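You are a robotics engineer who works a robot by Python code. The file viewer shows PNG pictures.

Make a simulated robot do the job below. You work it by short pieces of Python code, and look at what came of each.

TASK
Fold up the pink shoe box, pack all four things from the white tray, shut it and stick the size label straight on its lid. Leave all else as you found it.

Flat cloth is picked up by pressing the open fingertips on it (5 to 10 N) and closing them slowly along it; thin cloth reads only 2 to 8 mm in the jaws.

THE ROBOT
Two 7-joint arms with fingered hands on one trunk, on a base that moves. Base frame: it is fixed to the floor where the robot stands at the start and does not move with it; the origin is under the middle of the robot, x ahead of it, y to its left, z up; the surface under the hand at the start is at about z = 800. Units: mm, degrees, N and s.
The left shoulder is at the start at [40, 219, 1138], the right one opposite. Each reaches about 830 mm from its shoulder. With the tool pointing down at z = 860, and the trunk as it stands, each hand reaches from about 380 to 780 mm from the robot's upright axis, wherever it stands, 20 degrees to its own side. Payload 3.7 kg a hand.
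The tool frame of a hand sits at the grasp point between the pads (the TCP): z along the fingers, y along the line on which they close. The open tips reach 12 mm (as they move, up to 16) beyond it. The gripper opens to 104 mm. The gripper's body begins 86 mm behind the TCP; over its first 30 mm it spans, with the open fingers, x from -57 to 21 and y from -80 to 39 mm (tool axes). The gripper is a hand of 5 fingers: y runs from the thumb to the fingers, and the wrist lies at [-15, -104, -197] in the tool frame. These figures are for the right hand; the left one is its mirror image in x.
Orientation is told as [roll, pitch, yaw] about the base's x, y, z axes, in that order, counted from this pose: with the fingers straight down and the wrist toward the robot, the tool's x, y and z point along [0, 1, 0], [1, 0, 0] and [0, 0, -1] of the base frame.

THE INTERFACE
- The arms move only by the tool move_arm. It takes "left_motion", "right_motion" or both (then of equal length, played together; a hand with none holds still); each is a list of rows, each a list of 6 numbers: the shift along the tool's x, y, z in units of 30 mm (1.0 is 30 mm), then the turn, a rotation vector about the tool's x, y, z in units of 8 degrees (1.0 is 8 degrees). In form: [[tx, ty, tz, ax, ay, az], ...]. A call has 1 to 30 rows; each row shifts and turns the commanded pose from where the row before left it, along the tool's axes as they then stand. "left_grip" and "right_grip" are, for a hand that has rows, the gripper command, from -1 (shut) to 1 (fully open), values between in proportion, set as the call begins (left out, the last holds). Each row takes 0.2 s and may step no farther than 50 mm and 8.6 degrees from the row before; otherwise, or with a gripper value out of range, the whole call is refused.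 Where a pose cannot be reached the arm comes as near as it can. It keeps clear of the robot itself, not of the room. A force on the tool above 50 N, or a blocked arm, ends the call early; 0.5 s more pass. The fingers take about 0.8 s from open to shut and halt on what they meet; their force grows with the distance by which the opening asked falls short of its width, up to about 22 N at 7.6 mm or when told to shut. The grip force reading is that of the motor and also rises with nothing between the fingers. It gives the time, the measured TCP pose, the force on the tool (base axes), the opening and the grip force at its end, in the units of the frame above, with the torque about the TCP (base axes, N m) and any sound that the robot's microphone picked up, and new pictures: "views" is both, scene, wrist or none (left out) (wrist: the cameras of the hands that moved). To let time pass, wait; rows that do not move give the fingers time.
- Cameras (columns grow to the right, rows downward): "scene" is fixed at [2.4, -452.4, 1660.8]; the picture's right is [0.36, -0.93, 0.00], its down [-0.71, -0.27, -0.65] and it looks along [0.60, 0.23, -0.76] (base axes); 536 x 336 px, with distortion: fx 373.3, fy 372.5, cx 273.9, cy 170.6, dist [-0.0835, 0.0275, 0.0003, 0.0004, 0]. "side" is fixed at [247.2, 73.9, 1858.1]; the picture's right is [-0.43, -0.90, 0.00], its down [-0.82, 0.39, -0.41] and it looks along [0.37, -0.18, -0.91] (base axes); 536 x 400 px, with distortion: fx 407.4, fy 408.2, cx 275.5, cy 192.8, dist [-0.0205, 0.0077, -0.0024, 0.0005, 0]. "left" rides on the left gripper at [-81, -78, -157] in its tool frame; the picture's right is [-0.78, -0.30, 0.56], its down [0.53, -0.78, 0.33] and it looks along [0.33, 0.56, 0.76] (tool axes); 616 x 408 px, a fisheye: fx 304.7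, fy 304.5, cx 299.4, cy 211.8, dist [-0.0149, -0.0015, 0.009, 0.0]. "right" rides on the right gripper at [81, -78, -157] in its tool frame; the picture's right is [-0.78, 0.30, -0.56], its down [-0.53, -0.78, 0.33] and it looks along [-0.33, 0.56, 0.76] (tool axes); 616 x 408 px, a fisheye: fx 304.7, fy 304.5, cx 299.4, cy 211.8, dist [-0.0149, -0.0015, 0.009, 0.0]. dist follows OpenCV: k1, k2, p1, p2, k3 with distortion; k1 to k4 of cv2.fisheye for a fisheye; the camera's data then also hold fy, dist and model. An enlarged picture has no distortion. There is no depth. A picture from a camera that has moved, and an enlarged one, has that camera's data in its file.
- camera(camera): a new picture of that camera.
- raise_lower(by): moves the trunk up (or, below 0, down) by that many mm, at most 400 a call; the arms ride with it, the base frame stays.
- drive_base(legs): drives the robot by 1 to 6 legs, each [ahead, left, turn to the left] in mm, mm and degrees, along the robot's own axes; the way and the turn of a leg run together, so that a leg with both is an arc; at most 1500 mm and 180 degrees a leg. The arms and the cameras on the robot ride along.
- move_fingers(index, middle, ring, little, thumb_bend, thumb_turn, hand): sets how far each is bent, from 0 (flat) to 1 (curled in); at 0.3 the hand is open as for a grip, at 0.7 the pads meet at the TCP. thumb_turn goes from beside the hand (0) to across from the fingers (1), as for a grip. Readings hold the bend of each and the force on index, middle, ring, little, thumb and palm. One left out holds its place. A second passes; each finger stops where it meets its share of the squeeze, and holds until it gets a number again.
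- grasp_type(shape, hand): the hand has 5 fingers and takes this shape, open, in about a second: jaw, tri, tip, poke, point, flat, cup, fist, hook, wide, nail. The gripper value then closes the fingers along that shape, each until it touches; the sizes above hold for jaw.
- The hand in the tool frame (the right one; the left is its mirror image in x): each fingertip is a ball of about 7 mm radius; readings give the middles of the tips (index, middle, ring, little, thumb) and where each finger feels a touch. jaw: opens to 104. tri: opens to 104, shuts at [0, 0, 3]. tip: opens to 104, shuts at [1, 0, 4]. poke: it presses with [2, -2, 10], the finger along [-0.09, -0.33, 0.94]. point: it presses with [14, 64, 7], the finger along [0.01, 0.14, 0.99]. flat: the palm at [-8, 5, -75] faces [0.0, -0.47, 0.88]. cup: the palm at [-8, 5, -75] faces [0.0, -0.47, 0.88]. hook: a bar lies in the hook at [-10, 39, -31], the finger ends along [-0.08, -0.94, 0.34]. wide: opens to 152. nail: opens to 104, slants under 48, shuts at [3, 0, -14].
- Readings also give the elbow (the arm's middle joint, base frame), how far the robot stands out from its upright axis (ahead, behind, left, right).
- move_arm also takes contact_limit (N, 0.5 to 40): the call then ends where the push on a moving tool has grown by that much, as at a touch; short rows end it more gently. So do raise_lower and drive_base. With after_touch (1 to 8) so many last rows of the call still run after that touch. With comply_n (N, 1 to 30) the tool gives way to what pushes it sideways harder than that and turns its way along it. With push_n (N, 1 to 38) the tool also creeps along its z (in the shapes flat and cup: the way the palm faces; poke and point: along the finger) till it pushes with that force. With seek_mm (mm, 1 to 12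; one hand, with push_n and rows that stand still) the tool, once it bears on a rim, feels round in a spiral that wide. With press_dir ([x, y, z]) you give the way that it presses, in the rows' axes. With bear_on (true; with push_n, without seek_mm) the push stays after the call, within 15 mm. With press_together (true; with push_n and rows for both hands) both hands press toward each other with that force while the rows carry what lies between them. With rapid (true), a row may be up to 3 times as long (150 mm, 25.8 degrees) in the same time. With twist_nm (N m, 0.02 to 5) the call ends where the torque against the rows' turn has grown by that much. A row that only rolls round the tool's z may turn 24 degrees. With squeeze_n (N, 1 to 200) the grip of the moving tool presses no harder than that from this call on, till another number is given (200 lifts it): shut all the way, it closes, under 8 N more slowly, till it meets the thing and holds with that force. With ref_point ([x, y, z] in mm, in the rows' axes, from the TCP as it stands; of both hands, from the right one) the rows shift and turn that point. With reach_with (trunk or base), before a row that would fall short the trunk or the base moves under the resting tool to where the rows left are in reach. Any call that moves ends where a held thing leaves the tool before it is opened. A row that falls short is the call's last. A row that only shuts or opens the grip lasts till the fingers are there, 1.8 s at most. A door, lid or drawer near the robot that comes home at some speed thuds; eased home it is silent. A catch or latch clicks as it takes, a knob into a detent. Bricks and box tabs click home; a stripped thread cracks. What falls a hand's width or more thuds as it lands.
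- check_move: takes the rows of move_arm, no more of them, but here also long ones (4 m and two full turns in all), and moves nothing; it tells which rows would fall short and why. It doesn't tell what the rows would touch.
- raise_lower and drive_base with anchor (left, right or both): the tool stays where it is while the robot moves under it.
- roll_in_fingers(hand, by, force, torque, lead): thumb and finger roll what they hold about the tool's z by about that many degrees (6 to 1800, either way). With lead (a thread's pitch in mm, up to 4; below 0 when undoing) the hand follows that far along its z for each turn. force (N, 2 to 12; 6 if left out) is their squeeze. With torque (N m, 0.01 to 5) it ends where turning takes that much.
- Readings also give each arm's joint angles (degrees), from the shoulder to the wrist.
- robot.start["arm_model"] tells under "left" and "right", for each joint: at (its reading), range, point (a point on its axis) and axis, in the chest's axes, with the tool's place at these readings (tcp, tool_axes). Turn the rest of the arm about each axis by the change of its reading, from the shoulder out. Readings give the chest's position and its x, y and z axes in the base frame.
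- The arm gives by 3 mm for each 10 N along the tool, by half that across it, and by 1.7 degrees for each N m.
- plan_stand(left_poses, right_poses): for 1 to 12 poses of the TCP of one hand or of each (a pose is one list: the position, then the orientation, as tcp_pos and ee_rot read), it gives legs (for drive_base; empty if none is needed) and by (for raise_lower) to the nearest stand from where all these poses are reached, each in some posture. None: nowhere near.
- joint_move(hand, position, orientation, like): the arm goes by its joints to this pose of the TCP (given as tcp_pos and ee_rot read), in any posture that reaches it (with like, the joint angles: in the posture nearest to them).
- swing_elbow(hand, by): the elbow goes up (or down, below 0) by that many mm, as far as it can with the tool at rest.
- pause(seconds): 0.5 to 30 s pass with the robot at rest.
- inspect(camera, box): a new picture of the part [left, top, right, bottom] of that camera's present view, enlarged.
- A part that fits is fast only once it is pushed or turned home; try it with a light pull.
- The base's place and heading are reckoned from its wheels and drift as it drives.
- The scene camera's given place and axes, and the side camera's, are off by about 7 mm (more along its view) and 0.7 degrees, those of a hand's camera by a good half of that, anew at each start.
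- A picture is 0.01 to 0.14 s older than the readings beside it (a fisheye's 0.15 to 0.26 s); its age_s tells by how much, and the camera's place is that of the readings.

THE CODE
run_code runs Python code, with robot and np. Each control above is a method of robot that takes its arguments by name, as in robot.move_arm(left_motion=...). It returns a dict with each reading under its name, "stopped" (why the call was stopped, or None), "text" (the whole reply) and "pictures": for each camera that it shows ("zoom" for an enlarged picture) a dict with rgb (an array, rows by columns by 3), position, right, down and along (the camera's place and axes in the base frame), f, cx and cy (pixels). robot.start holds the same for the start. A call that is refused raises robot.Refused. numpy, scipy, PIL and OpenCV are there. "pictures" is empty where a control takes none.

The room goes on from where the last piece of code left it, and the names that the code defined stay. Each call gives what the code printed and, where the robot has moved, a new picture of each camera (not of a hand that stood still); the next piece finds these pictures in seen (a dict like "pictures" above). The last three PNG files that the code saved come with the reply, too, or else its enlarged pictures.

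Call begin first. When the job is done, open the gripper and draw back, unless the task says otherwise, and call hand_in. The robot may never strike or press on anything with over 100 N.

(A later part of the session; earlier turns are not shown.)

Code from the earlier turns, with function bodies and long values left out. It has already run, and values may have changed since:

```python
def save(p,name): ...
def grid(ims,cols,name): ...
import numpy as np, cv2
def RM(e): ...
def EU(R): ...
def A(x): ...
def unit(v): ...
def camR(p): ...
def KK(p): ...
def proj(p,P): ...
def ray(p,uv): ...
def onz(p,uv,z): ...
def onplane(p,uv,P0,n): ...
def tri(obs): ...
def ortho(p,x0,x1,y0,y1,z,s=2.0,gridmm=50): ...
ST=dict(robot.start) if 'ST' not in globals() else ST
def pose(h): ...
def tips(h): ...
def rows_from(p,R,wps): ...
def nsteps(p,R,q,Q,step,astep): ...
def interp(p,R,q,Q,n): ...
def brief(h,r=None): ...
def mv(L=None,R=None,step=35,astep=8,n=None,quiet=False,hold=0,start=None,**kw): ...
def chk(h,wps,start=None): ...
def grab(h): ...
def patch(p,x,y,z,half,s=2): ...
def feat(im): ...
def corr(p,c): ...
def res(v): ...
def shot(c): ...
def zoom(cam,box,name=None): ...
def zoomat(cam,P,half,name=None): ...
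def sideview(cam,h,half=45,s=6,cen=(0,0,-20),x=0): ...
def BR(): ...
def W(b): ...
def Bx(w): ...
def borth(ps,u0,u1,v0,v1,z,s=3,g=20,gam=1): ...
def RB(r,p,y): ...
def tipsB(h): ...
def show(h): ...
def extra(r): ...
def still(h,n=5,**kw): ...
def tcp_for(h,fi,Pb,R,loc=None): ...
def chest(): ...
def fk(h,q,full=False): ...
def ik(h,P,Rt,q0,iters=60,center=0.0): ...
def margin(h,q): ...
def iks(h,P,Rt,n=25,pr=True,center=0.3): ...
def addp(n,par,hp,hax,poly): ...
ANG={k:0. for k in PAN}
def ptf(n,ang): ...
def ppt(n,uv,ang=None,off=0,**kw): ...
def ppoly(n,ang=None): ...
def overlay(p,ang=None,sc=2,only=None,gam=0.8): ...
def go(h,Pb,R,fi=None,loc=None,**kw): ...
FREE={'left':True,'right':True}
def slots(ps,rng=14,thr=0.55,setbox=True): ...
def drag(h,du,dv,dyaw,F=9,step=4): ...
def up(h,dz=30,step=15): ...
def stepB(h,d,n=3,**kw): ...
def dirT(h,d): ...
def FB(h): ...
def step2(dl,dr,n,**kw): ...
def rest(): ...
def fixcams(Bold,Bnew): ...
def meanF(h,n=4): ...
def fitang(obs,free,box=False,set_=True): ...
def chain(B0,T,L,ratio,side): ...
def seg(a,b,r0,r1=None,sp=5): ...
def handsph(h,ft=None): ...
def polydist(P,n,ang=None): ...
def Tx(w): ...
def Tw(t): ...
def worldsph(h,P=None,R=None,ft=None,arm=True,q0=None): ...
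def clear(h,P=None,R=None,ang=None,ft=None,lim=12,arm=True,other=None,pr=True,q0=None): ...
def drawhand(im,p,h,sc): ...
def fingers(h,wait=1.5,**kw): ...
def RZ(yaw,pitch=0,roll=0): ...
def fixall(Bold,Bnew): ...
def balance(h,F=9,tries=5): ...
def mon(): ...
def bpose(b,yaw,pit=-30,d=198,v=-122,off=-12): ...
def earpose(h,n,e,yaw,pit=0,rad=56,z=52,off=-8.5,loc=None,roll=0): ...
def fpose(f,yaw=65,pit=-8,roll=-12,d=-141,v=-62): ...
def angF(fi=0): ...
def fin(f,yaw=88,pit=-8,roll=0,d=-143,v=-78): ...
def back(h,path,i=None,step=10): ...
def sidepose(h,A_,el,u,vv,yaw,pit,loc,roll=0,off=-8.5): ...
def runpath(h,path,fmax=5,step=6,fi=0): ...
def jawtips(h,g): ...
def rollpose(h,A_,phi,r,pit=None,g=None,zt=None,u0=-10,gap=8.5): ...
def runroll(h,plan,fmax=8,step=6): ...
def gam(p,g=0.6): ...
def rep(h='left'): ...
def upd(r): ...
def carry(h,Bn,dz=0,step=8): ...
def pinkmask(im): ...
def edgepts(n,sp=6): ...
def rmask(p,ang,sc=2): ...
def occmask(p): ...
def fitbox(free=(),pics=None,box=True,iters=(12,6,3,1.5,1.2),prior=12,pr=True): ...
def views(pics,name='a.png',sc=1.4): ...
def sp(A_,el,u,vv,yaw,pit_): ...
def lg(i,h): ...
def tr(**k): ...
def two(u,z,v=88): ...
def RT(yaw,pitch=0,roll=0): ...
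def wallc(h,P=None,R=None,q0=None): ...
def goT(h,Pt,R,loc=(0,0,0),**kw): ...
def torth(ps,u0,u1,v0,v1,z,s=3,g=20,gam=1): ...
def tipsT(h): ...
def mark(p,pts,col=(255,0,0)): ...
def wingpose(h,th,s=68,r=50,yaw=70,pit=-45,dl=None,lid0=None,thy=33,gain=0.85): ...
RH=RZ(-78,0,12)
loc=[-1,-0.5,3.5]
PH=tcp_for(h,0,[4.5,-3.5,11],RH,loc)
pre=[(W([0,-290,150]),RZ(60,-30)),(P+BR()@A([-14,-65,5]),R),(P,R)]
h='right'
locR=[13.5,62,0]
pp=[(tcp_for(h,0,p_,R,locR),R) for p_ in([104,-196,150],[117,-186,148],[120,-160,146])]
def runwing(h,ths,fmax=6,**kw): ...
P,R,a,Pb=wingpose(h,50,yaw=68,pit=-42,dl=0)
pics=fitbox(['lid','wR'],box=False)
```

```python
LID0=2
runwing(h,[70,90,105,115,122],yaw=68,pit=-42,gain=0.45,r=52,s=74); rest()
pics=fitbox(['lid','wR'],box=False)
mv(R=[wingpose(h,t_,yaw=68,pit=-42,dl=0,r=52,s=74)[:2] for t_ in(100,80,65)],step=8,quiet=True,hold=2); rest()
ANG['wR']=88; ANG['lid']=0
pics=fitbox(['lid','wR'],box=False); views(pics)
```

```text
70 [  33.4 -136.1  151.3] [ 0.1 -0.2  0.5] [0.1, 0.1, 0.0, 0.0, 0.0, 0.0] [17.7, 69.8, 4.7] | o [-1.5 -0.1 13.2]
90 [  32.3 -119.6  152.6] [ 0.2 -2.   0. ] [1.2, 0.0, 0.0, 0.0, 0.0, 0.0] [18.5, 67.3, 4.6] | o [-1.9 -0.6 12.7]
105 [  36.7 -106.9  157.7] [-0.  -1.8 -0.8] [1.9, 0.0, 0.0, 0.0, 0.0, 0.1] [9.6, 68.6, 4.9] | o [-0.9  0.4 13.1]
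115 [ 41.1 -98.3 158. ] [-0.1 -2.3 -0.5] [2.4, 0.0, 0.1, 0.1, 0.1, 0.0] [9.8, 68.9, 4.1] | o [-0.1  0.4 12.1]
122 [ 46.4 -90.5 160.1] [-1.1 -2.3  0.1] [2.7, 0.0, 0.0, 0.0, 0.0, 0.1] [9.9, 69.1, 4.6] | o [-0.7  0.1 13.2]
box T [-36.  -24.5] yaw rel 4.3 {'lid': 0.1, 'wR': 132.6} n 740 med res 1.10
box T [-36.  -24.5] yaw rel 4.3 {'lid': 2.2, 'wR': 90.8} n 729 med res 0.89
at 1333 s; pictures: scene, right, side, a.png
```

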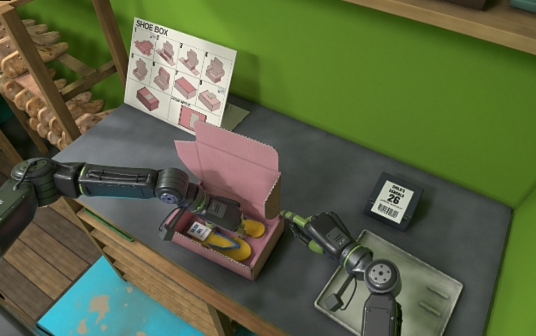

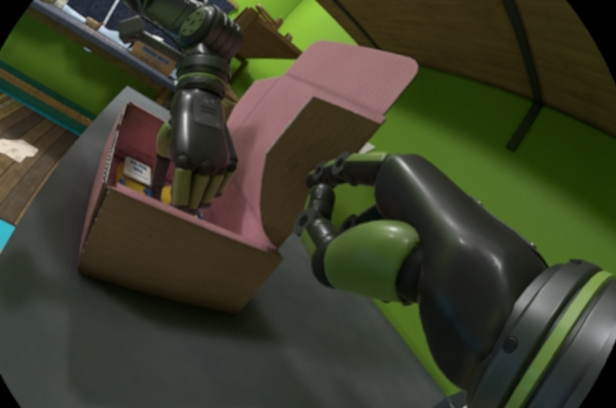

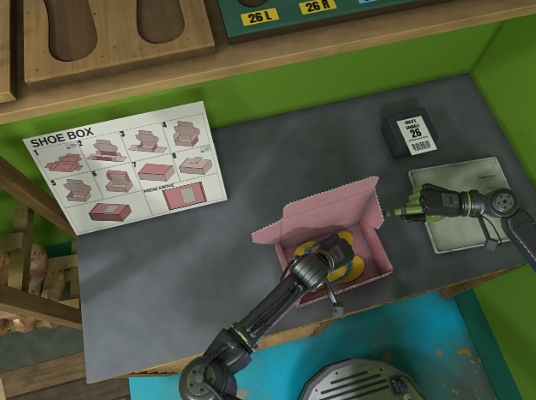

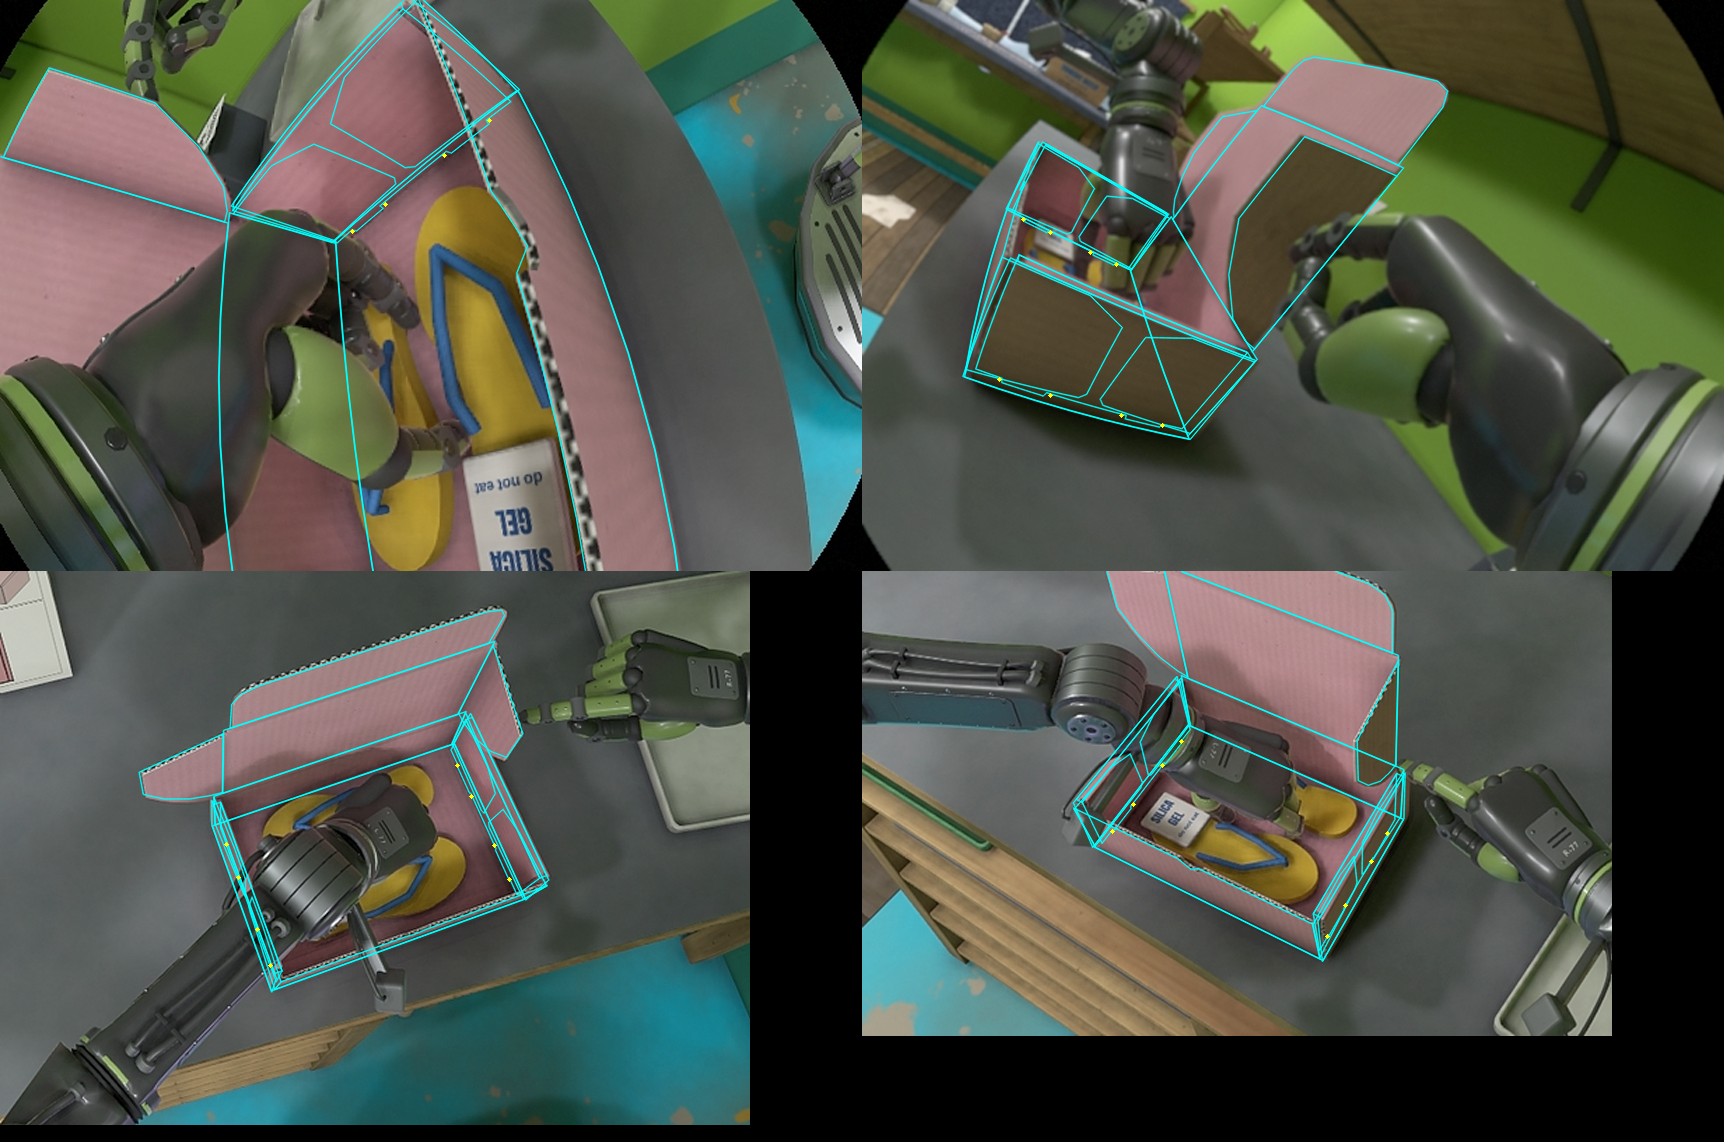

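```python
go('right',[-40,-260,170],RZ(50,-20),step=22)
FREE['left']=True; up('left',20); go('left',[-20,20,150],RZ(-70,0,10),step=18); go('left',[-30,270,170],RZ(-55,-20),step=25)
upd(robot.grasp_type(shape='poke',hand='right')); upd(robot.grasp_type(shape='point',hand='left')); upd(robot.pause(seconds=2)); print(ST['right_fingertips'],ST['left_fingertips'])
rest(); fitbox(['lid','wL','wR'])
a20=dict(ANG); a20['lid']+=18
for yaw,pit_ in[(45,-8),(30,-8),(15,-12)]:
    RH=RZ(yaw,pit_); PH=tcp_for('right',0,[5,-2,11],RH); print(yaw,end=' '); clear('right',PH,RH,a20,lim=25)
RH=RZ(25,-10); PH=tcp_for('right',0,[5,-2,11],RH); oth,_=worldsph('right',PH,RH); LID0=ANG['lid']
for th in(-22,0,33,70,95):
    P,R,a,Pb=wingpose('left',th,yaw=68,pit=-42,gain=0.75)
    if th<0: a=dict(ANG)
    print(th,round(a['lid']),np.round(Pb),end=' '); clear('left',P,R,a,other=oth,lim=14)
```

```text
[[1.9, 1.2, 3.3], [-8.8, -4.1, -46.4], [-25.5, -6.7, -55.5], [-36.6, -7.5, -61.9], [5.8, -2.7, -40.7]] [[-13.6, 63.1, 0.0], [9.3, -7.2, -56.6], [24.6, -9.2, -63.3], [37.7, -9.5, -66.9], [-18.0, 31.0, -26.7]]
box T [-36.1 -23.4] yaw rel 4.4 {'lid': 2.1, 'wL': 5.2, 'wR': 89.4} n 1118 med res 0.89
45 IK e=0.000 m=45 j4=94  index/floor 2 index/table 4 flange/wR 5 fore/wR 15 palm/lid 16 little/lid 21
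30 IK e=0.000 m=42 j4=98  index/floor 2 index/table 4 palm/lid 23
15 IK e=0.000 m=38 j4=101  index/floor 2 index/table 4 thumb/F 20 flange/F 20 palm/F 23
-22 2 [110. 156. 147.] IK e=0.000 m=38 j4=58  thumb/wL 9 index/wL 12
0 2 [ 92. 162. 147.] IK e=0.000 m=39 j4=64  index/wL -7 thumb/wL 13
33 20 [ 43. 159. 138.] IK e=0.000 m=43 j4=78  index/wL 0
70 9 [ 31. 137. 142.] IK e=0.000 m=48 j4=84  index/wL -1
95 0 [ 36. 116. 150.] IK e=0.000 m=50 j4=86  index/wL -1
at 1347 s; pictures: scene, right, left, side, 1820_zoom.png, 1823_zoom.png
```

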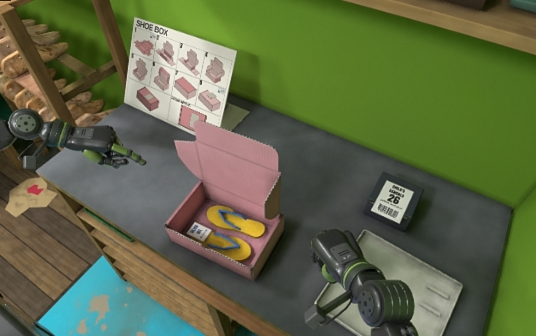

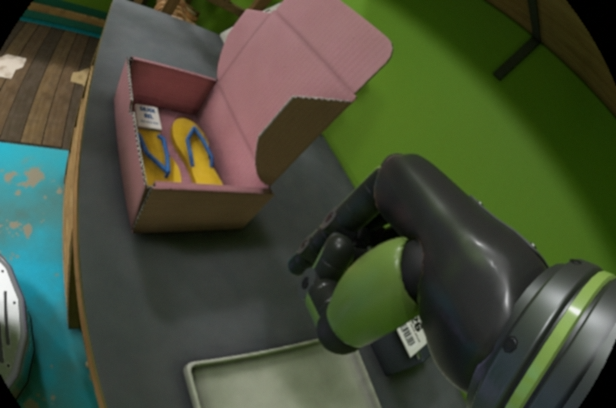

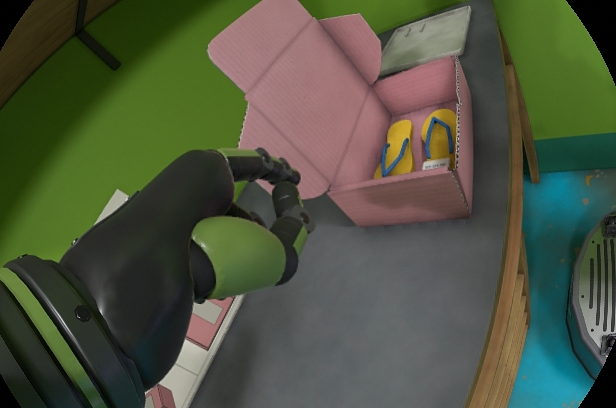

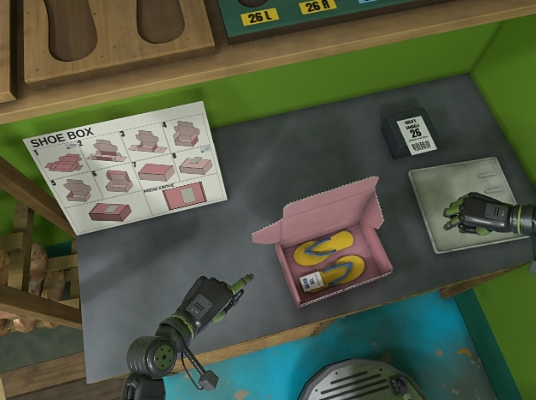

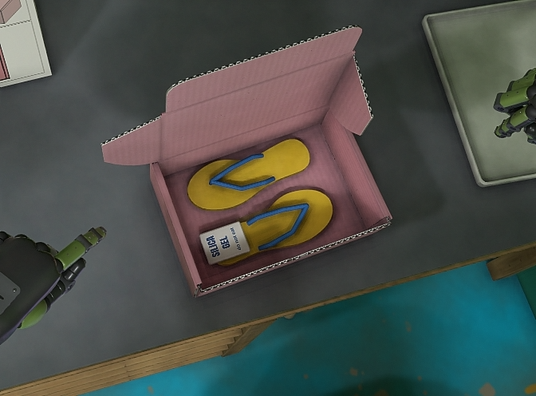

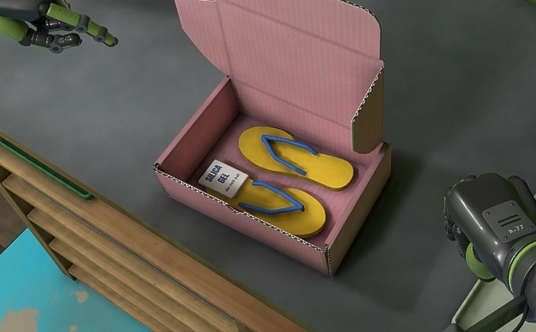

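```python
h='right'; loc=[1.9,1.2,3.3]
go(h,[-40,-120,150],RH,loc=loc,step=25); go(h,[-10,-5,130],RH,loc=loc,step=22); go(h,[5,-2,36],RH,loc=loc,step=15)
r=stepB(h,[0,0,-28],14,contact_limit=2.5); print(tipsB(h)[0],FB(h),ST['right_finger forces'])
still(h,6,push_n=14,bear_on=True,press_dir=dirT(h,[0,0,-1])); print(tipsB(h)[0],FB(h),ST['right_finger forces'])
h='left'; locL=[-13.5,62,0]; R=RZ(-68,-42)
pp=[(tcp_for(h,0,p_,R,locL),R) for p_ in([80,235,152],[104,200,150],[111,182,148],[112,160,147])]
for P_,R_ in pp: mv(L=(P_,R_),step=12,quiet=True,hold=2); print(tipsB(h)[0],FB(h),ST['left_finger forces'])
g_=runwing(h,[0,15,33,50,70,88],yaw=68,pit=-42,gain=0.75); rest()
pics=fitbox(['lid','wL']); views(pics)
```

```text
STOPPED: stopped in row 14 (right hand): the force on the tool changed by as much as was asked; the commanded pose now lies on the row's line, as far along as 
[ 4.9 -2.5 10.8] [-0.6  0.4  1.6] [1.1, 0.1, 0.0, 0.0, 0.1, 0.0]
[ 4.6 -1.8 10.7] [ 0.2 -2.5 14.5] [14.0, 0.0, 0.1, 0.0, 0.1, 0.0]
[ 80.5 235.2 151.4] [-0.3 -0.2  0.4] [0.0, 0.0, 0.0, 0.0, 0.0, 0.1]
[106.5 196.8 151.7] [ 0.1 -0.4 -0.8] [0.0, 0.0, 0.1, 0.0, 0.1, 0.1]
[109.9 180.8 149. ] [-0.1 -0.2  0.1] [0.0, 0.0, 0.0, 0.1, 0.0, 0.1]
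[111.8 158.8 147.1] [0.9 0.2 0.2] [0.1, 0.1, 0.0, 0.1, 0.0, 0.1]
0 [ 92.5 161.7 149. ] [-0.2 -0.3 -0.2] [0.2, 0.0, 0.1, 0.1, 0.1, 0.0] [-2.9, 35.1, 12.1] | o [-2.1 -3.8 15.3]
15 [ 69.  164.  145.8] [ 0.5 -0.   0.6] [1.4, 0.0, 0.1, 0.0, 0.1, 0.0] [-19.9, 57.3, -20.4] | o [-3.8 -3.9 14.2]
33 [ 44.1 157.8 139.1] [3.1 0.8 1. ] [3.0, 0.0, 0.0, 0.0, 0.0, 0.0] [-18.7, 66.8, 4.0] | o [-4.3 -4.  14. ]
50 [ 34.  150.8 137. ] [2.5 2.1 1.8] [2.7, 0.0, 0.0, 0.0, 0.0, 0.0] [-19.3, 68.2, 5.0] | o [-3.5 -4.6 14.3]
70 [ 31.  136.3 142.2] [ 1.5  1.9 -1.1] [2.5, 0.1, 0.0, 0.0, 0.1, 0.1] [-18.8, 66.8, 6.4] | o [-4.6 -4.5 15.4]
88 [ 32.  120.7 149.2] [-0.8  1.3 -0.7] [2.1, 0.0, 0.0, 0.0, 0.0, 0.0] [-19.5, 69.1, 4.2] | o [-5.3 -5.3 13.3]
box T [-37.1 -23.7] yaw rel 4.3 {'lid': 4.2, 'wL': 96.2} n 757 med res 0.88
at 1375 s; pictures: scene, right, left, side, a.png
```

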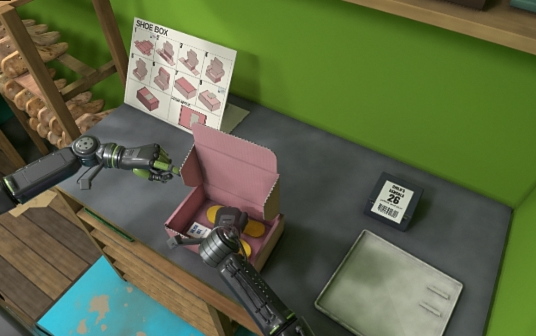

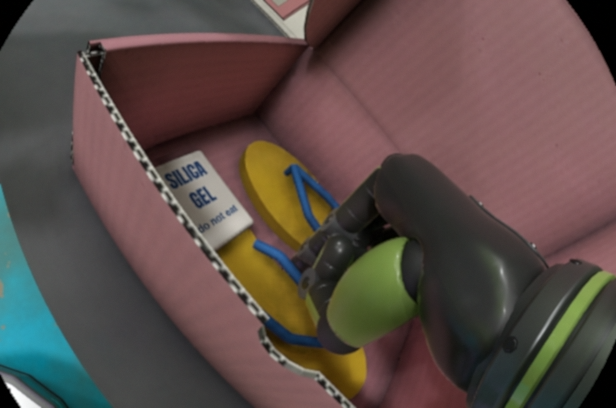

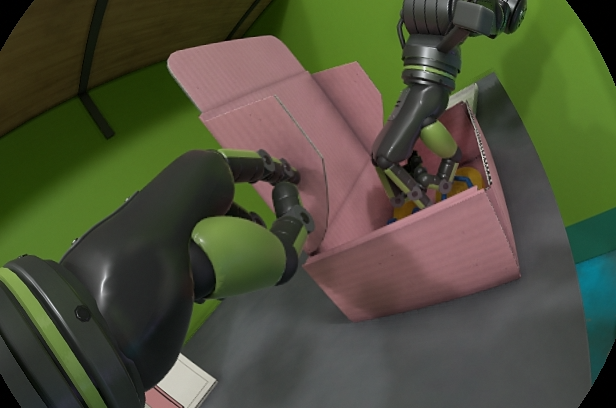

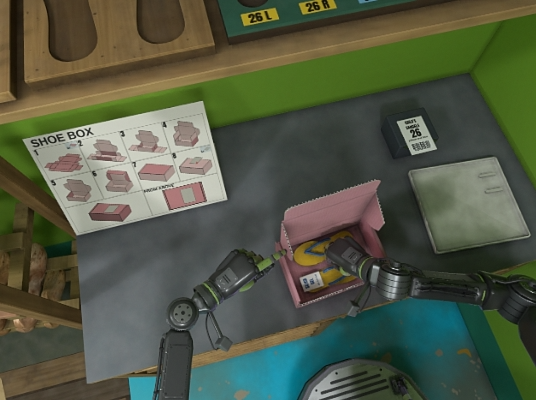

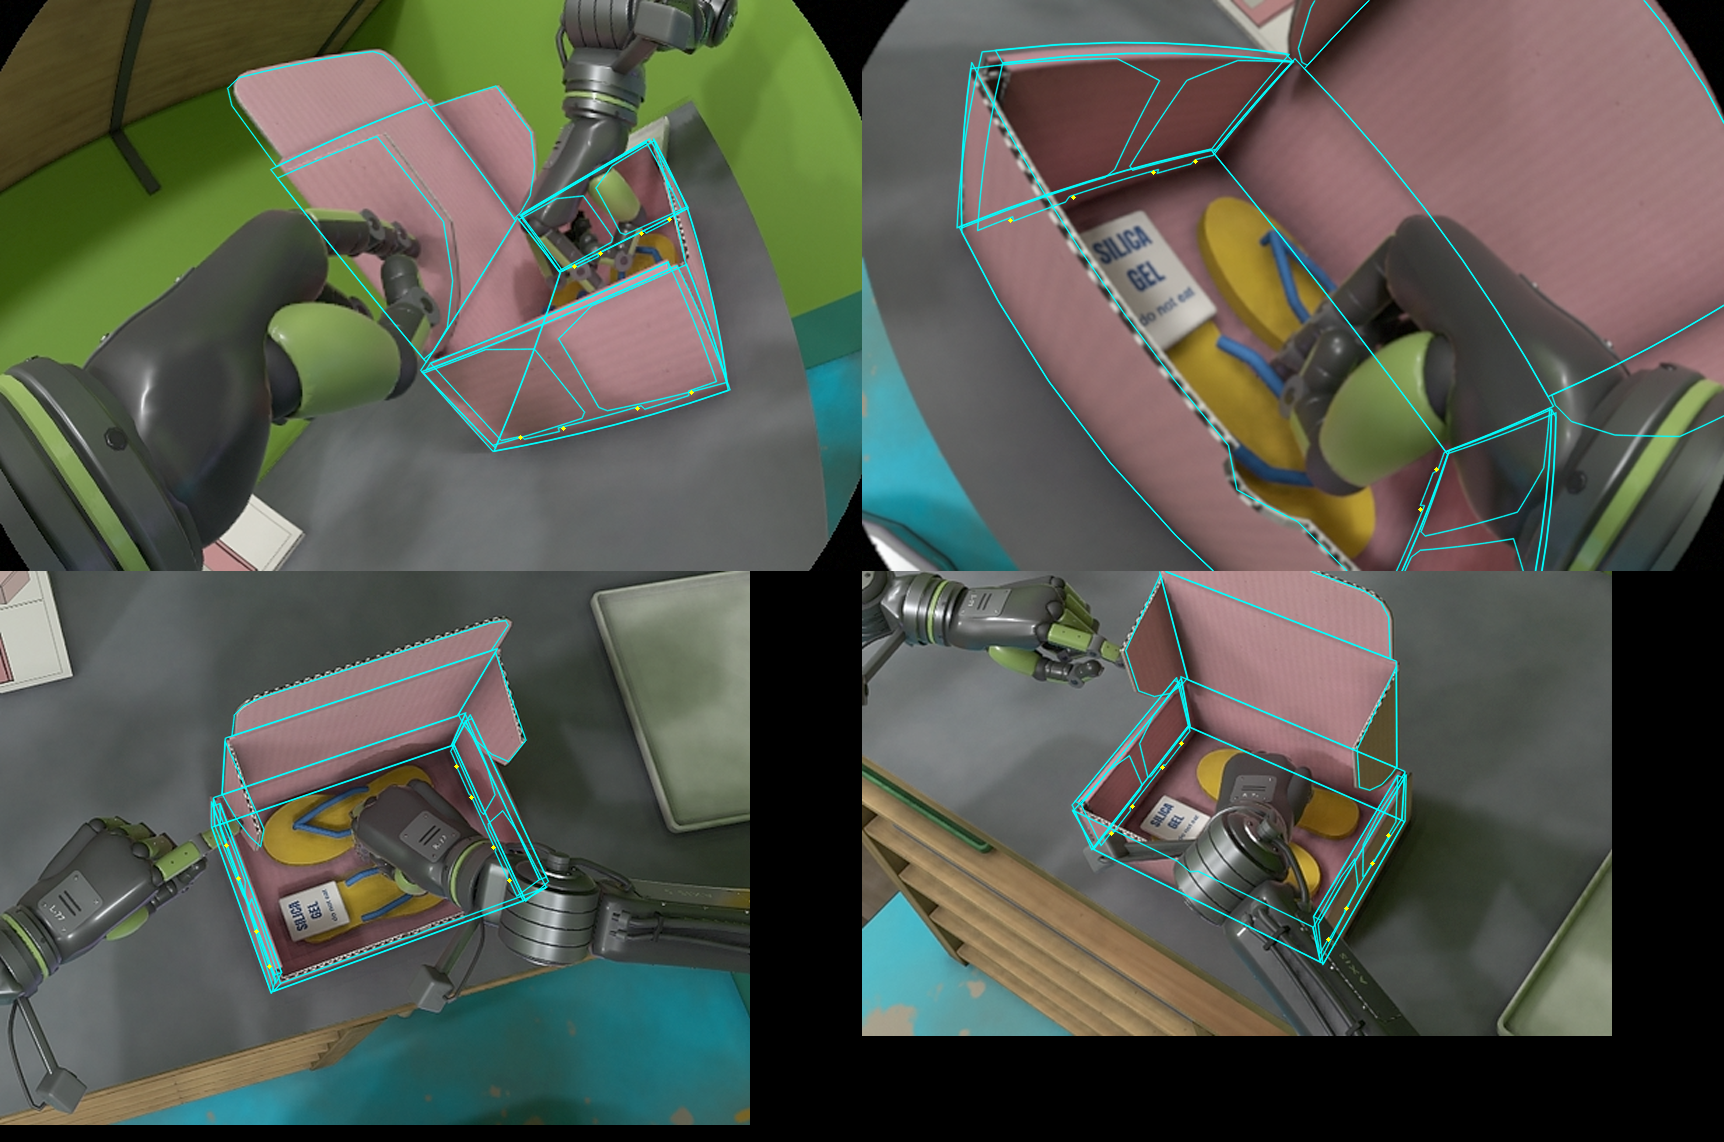

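```python
h='left'
mv(L=[wingpose(h,t_,yaw=68,pit=-42,dl=0)[:2] for t_ in(70,45)],step=8,quiet=True,hold=1); go('left',[-30,280,170],RZ(-55,-20),step=22)
h='right'; FREE[h]=True; up(h,20); go(h,[-15,-5,140],RH,step=18); go(h,[-90,-130,230],RZ(20,-15),step=22)
upd(robot.grasp_type(shape='jaw',hand='right')); still(h,8,right_grip=-0.2,squeeze_n=200); rest()
ANG['wL']=60; pics=fitbox(['lid','wL','wR','T']); views(pics)
s1=shot('side'); s2=shot('scene')
n1=np.cross(ray(s1,(0,124))[0] if np.ndim(ray(s1,(0,124)))>1 else ray(s1,(0,124)),ray(s1,(536,15))[0] if np.ndim(ray(s1,(0,124)))>1 else ray(s1,(536,15)))
for uv in[(330,14),(536,53)]: print('shelf edge',Tx(onplane(s2,uv,s1['position'],n1)) if 1 else 0)
def tuckpose(T,lid,pit,a_=57,v=8):
    a=dict(ANG); a['T']=T; a['lid']=lid; R=RZ(0,pit); Pb=ppt('T',(310.5+a_,v),a)
    return W(Pb)-R@A([0,0,3.5]),R,a,Pb
planT=[(12,11,-26),(22,12,-30),(33,12,-35),(46,12,-42),(60,11,-52),(72,10,-60),(82,9,-66)]
for s_ in [(ANG['T'],ANG['lid'],-12)]+planT:
    P,R,a,Pb=tuckpose(*s_); print(s_,np.round(Pb),end=' '); clear(h,P,R,a,ft=jawtips(h,-0.95),lim=6)
```

```text
box T [-36.5 -23.7] yaw rel 4.5 {'lid': 5.8, 'wL': 65.8, 'wR': 92.7, 'T': -4.5} n 1133 med res 0.69
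shelf edge [[ 174.  -156.7  548.9]]
shelf edge [[ 124.7 -463.4  603.9]]
(-4.548135490946965, 5.827349511236945, -12) [ 77.   8. 290.] IK e=0.000 m=28 j4=83  little/T -1 index/T -0 middle/T -0 ring/T 0 thumb/T 0
(12, 11, -26) [ 42.   8. 285.] IK e=0.000 m=20 j4=103  index/T -0 middle/T 0 thumb/T 1 little/T 1 ring/T 1
(22, 12, -30) [ 30.   8. 280.] IK e=0.000 m=16 j4=108  middle/T 0 index/T 0 thumb/T 1 ring/T 1 little/T 2
(33, 12, -35) [ 21.   8. 273.] IK e=0.000 m=13 j4=112  middle/T -0 index/T -0 thumb/T 0 ring/T 2 little/T 4
(46, 12, -42) [ 12.   8. 264.] IK e=0.000 m=15 j4=116  thumb/T -1 middle/T -0 index/T -0 ring/T 2 little/T 5
(60, 11, -52) [  9.   8. 253.] IK e=0.000 m=24 j4=118  thumb/T -1 middle/T -0 index/T -0 ring/T 2
(72, 10, -60) [  8.   8. 243.] IK e=0.000 m=25 j4=117  thumb/T -2 middle/T -1 index/T -0 ring/T 2
(82, 9, -66) [ 10.   8. 234.] IK e=0.000 m=27 j4=115  thumb/T -3 middle/T -1 index/T -1 ring/T 2
at 1388 s; pictures: scene, right, left, side, a.png
```

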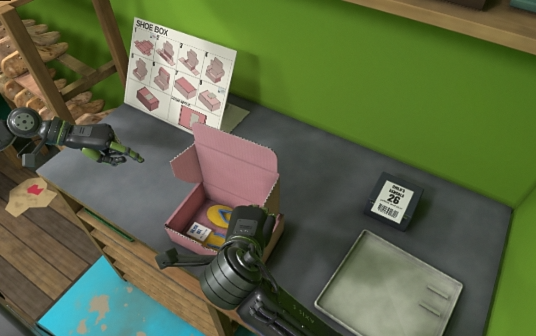

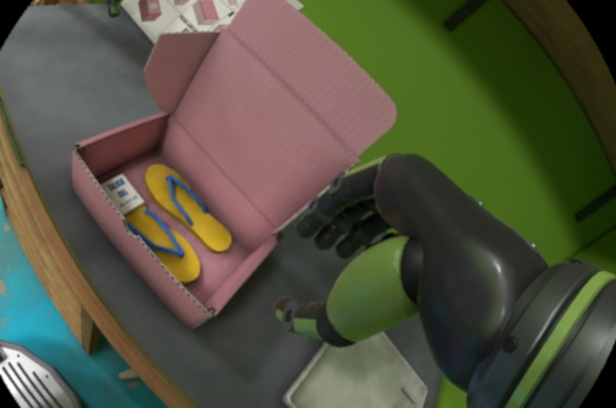

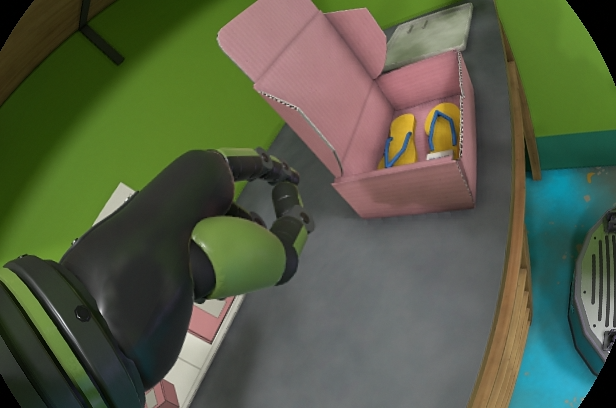

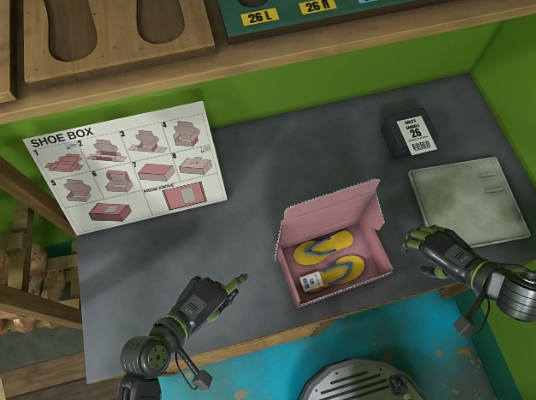

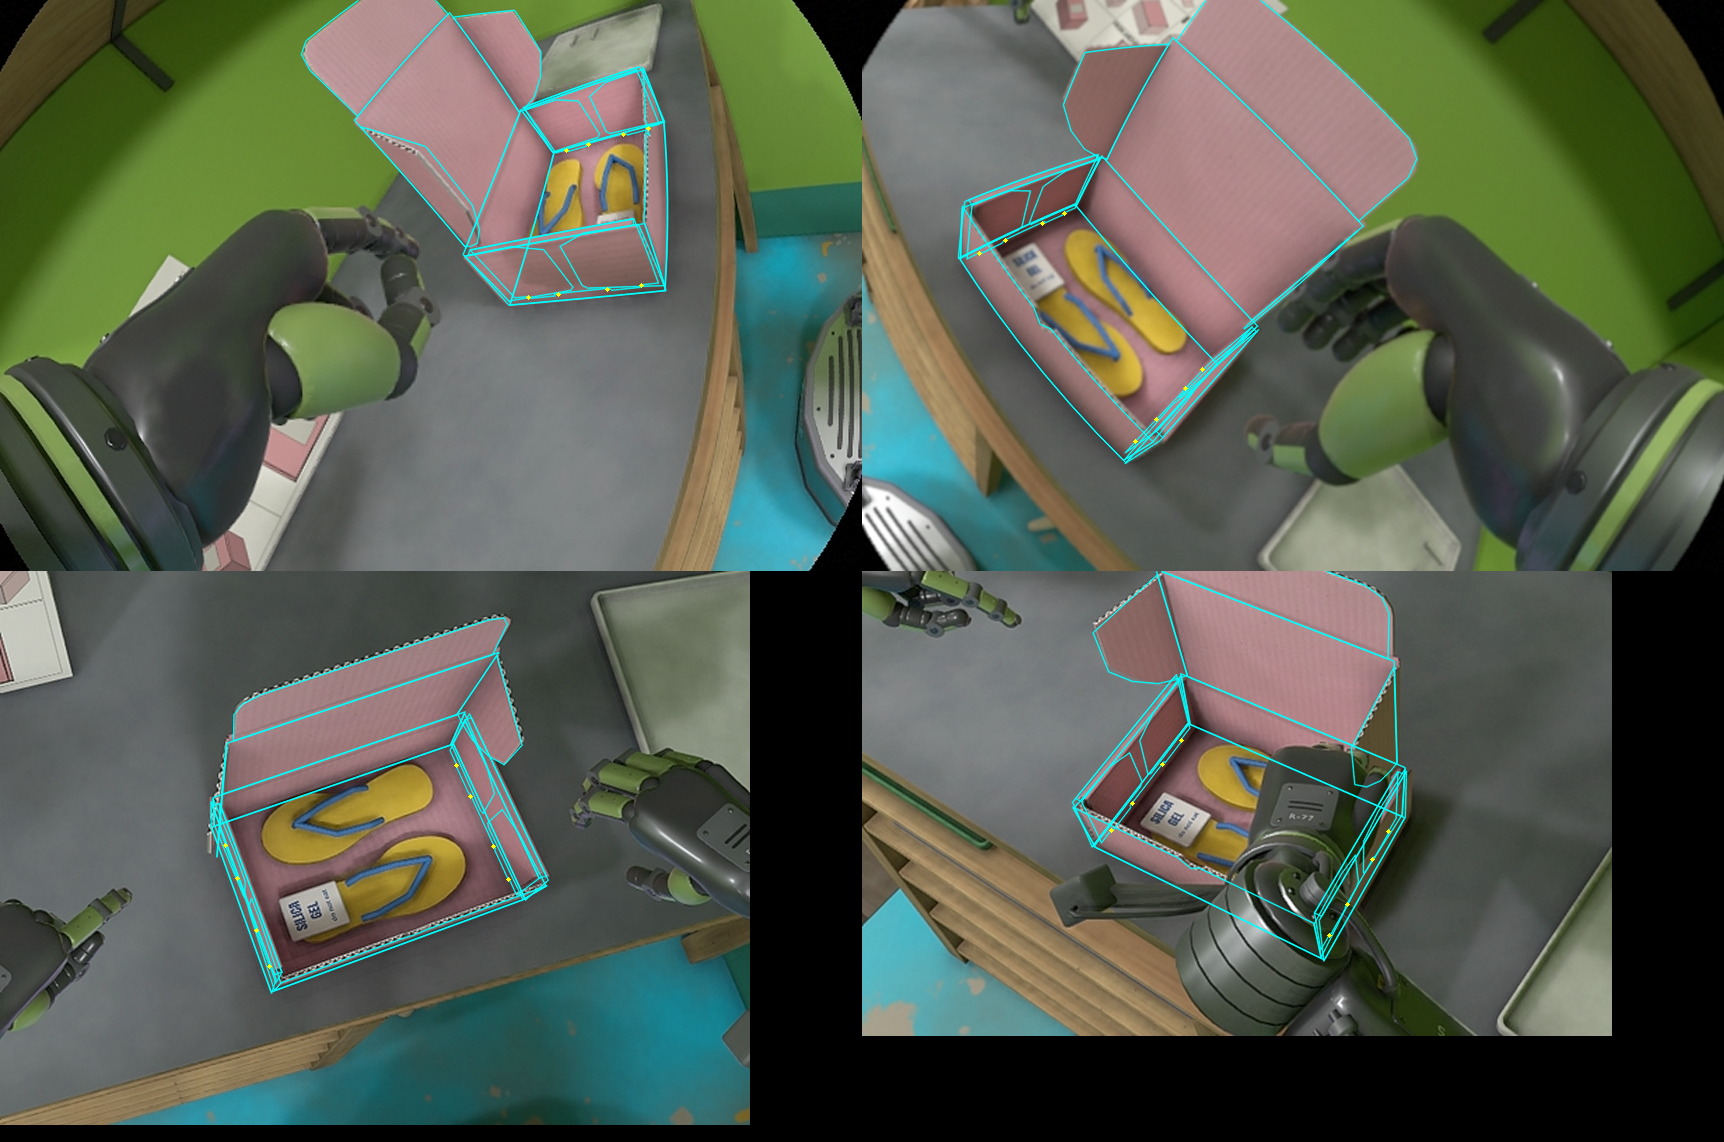

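```python
h='right'; P,R,a,Pb=tuckpose(ANG['T'],ANG['lid'],-10)
go(h,[-40,-40,320],RZ(5,-12),step=25); mv(R=(P+A([0,0,42]),R),step=20,quiet=True); mv(R=(P,R),step=8,quiet=True,hold=2); print(tipsB(h),FB(h))
still(h,5,right_grip=-0.8); still(h,6,right_grip=-1); FREE[h]=False; print(ST['right_opening'],ST['right_finger forces'],FB(h))
R1=RZ(0,-22); mv(R=(W(Pb+A([-14,0,-2]))-R1@A([0,0,3.5]),R1),step=4,astep=3,quiet=True,hold=2); print(FB(h),ST['right_finger forces'])
R1=RZ(0,-27); mv(R=(W(Pb+A([-28,0,-6]))-R1@A([0,0,3.5]),R1),step=4,astep=3,quiet=True,hold=2); print(FB(h),ST['right_finger forces'])
rest(); ANG['T']=10; ANG['lid']=10; pics=fitbox(['lid','T']); views(pics)
```

```text
[[107.9  13.1 294. ]
 [107.5  -4.6 294. ]
 [106.7 -20.5 297.7]
 [107.5 -35.2 310.8]
 [ 52.    6.8 285.9]] [ 0.8  0.4 -0.2]
0.2 [15.6, 4.3, 2.9, 0.9, 23.8, 0.0] [0.2 0.7 0.4]
[ 0.7 -0.2  0.9] [11.8, 4.9, 4.1, 1.1, 21.9, 0.0]
[0.3 0.  2.5] [12.2, 4.7, 4.1, 1.9, 22.1, 0.1]
box T [-28.9 -14.6] yaw rel -3.8 {'lid': 15.9, 'T': -3.9} n 722 med res 0.84
at 1401 s; pictures: scene, right, side, a.png
```

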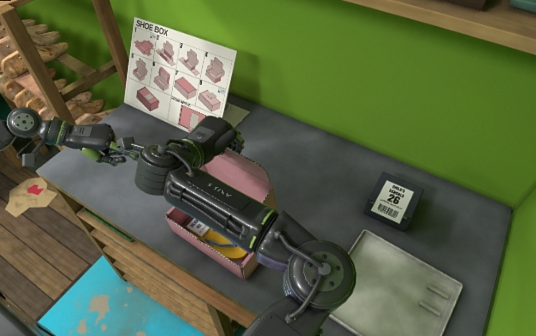

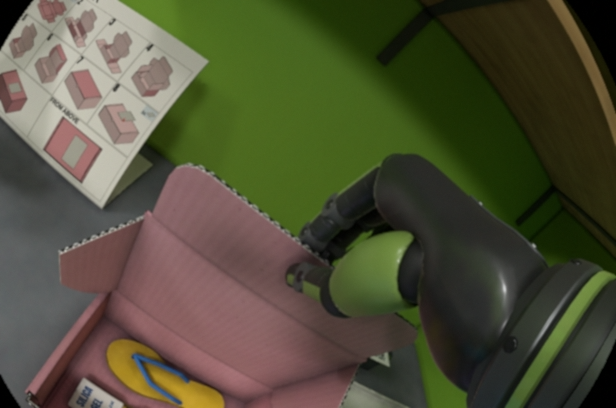

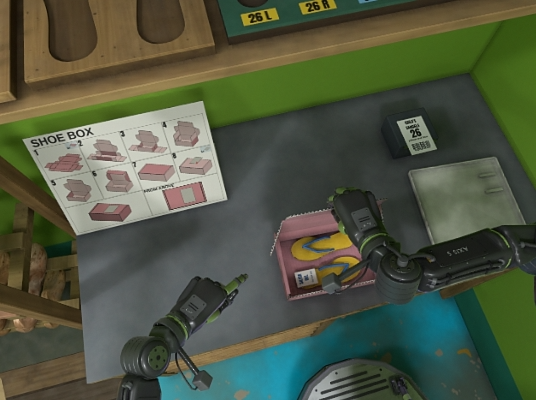

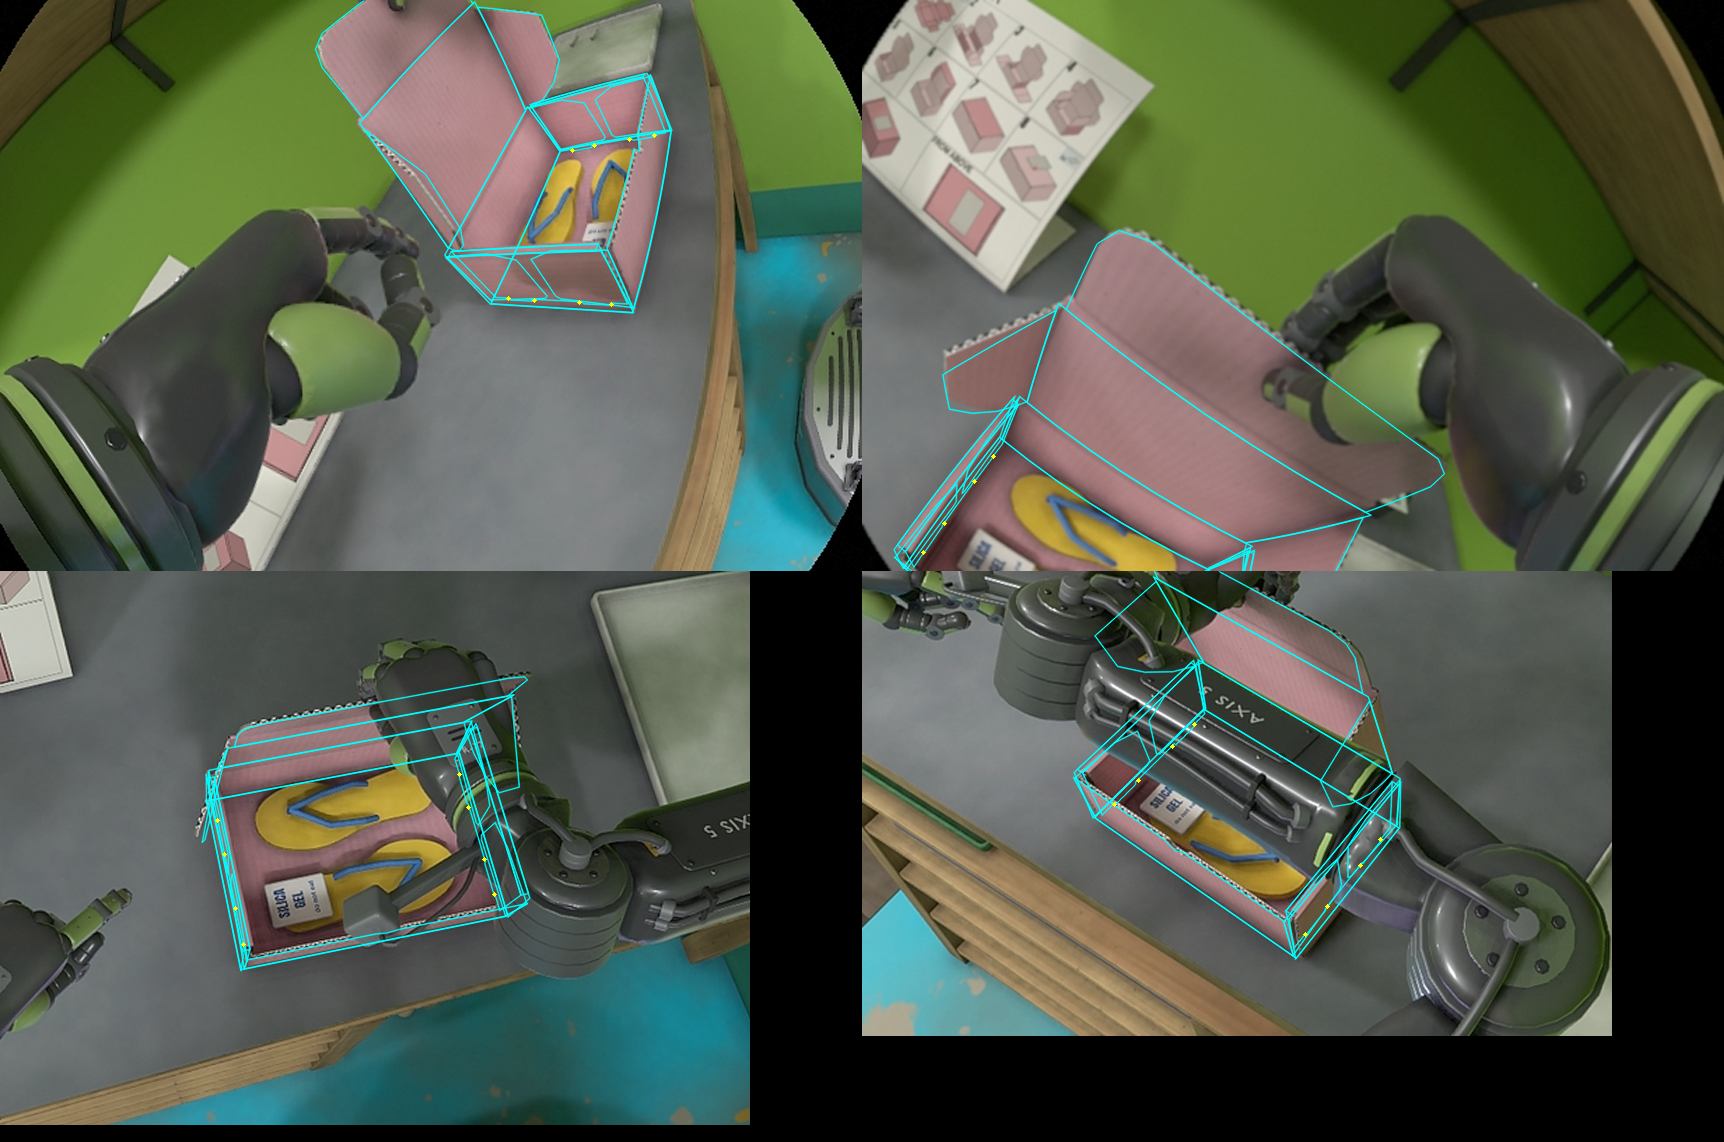

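```python
Rv=RZ(-60,-35); cam=A([-81,-78,-157.])
Pv=W([25,360,250])-Rv@cam; print(np.round(Bx(Pv))); clear('left',Pv,Rv,lim=40,other=worldsph('right')[0])
Rv=RZ(-50,-40); Pv=W([15,420,230])-Rv@cam; print(np.round(Bx(Pv)),np.round(Tx(Pv))); clear('left',Pv,Rv,lim=40,other=worldsph('right')[0])
mv(L=(Pv,Rv),step=20,quiet=True); rest()
l=zoomat('left',W([55,100,200]),130); z=zoomat('right',W([45,-100,230]),90); z2_=zoomat('right',W([45,110,230]),90)
grid([overlay(l,sc=1),overlay(z,sc=1),overlay(z2_,sc=1)],3,'a.png')
```

```text
[172. 267. 166.]
IK e=0.129 m=24 j4=26  
[180. 349. 160.] [174. 322. 160.]
IK e=0.210 m=23 j4=25  
  > left hand out of reach, approached as far as the arm can: row 11 (row 11: the arm is stretched; short by 4.0 mm and 0.0 degrees)
at 1404 s; pictures: scene, left, side, a.png
```

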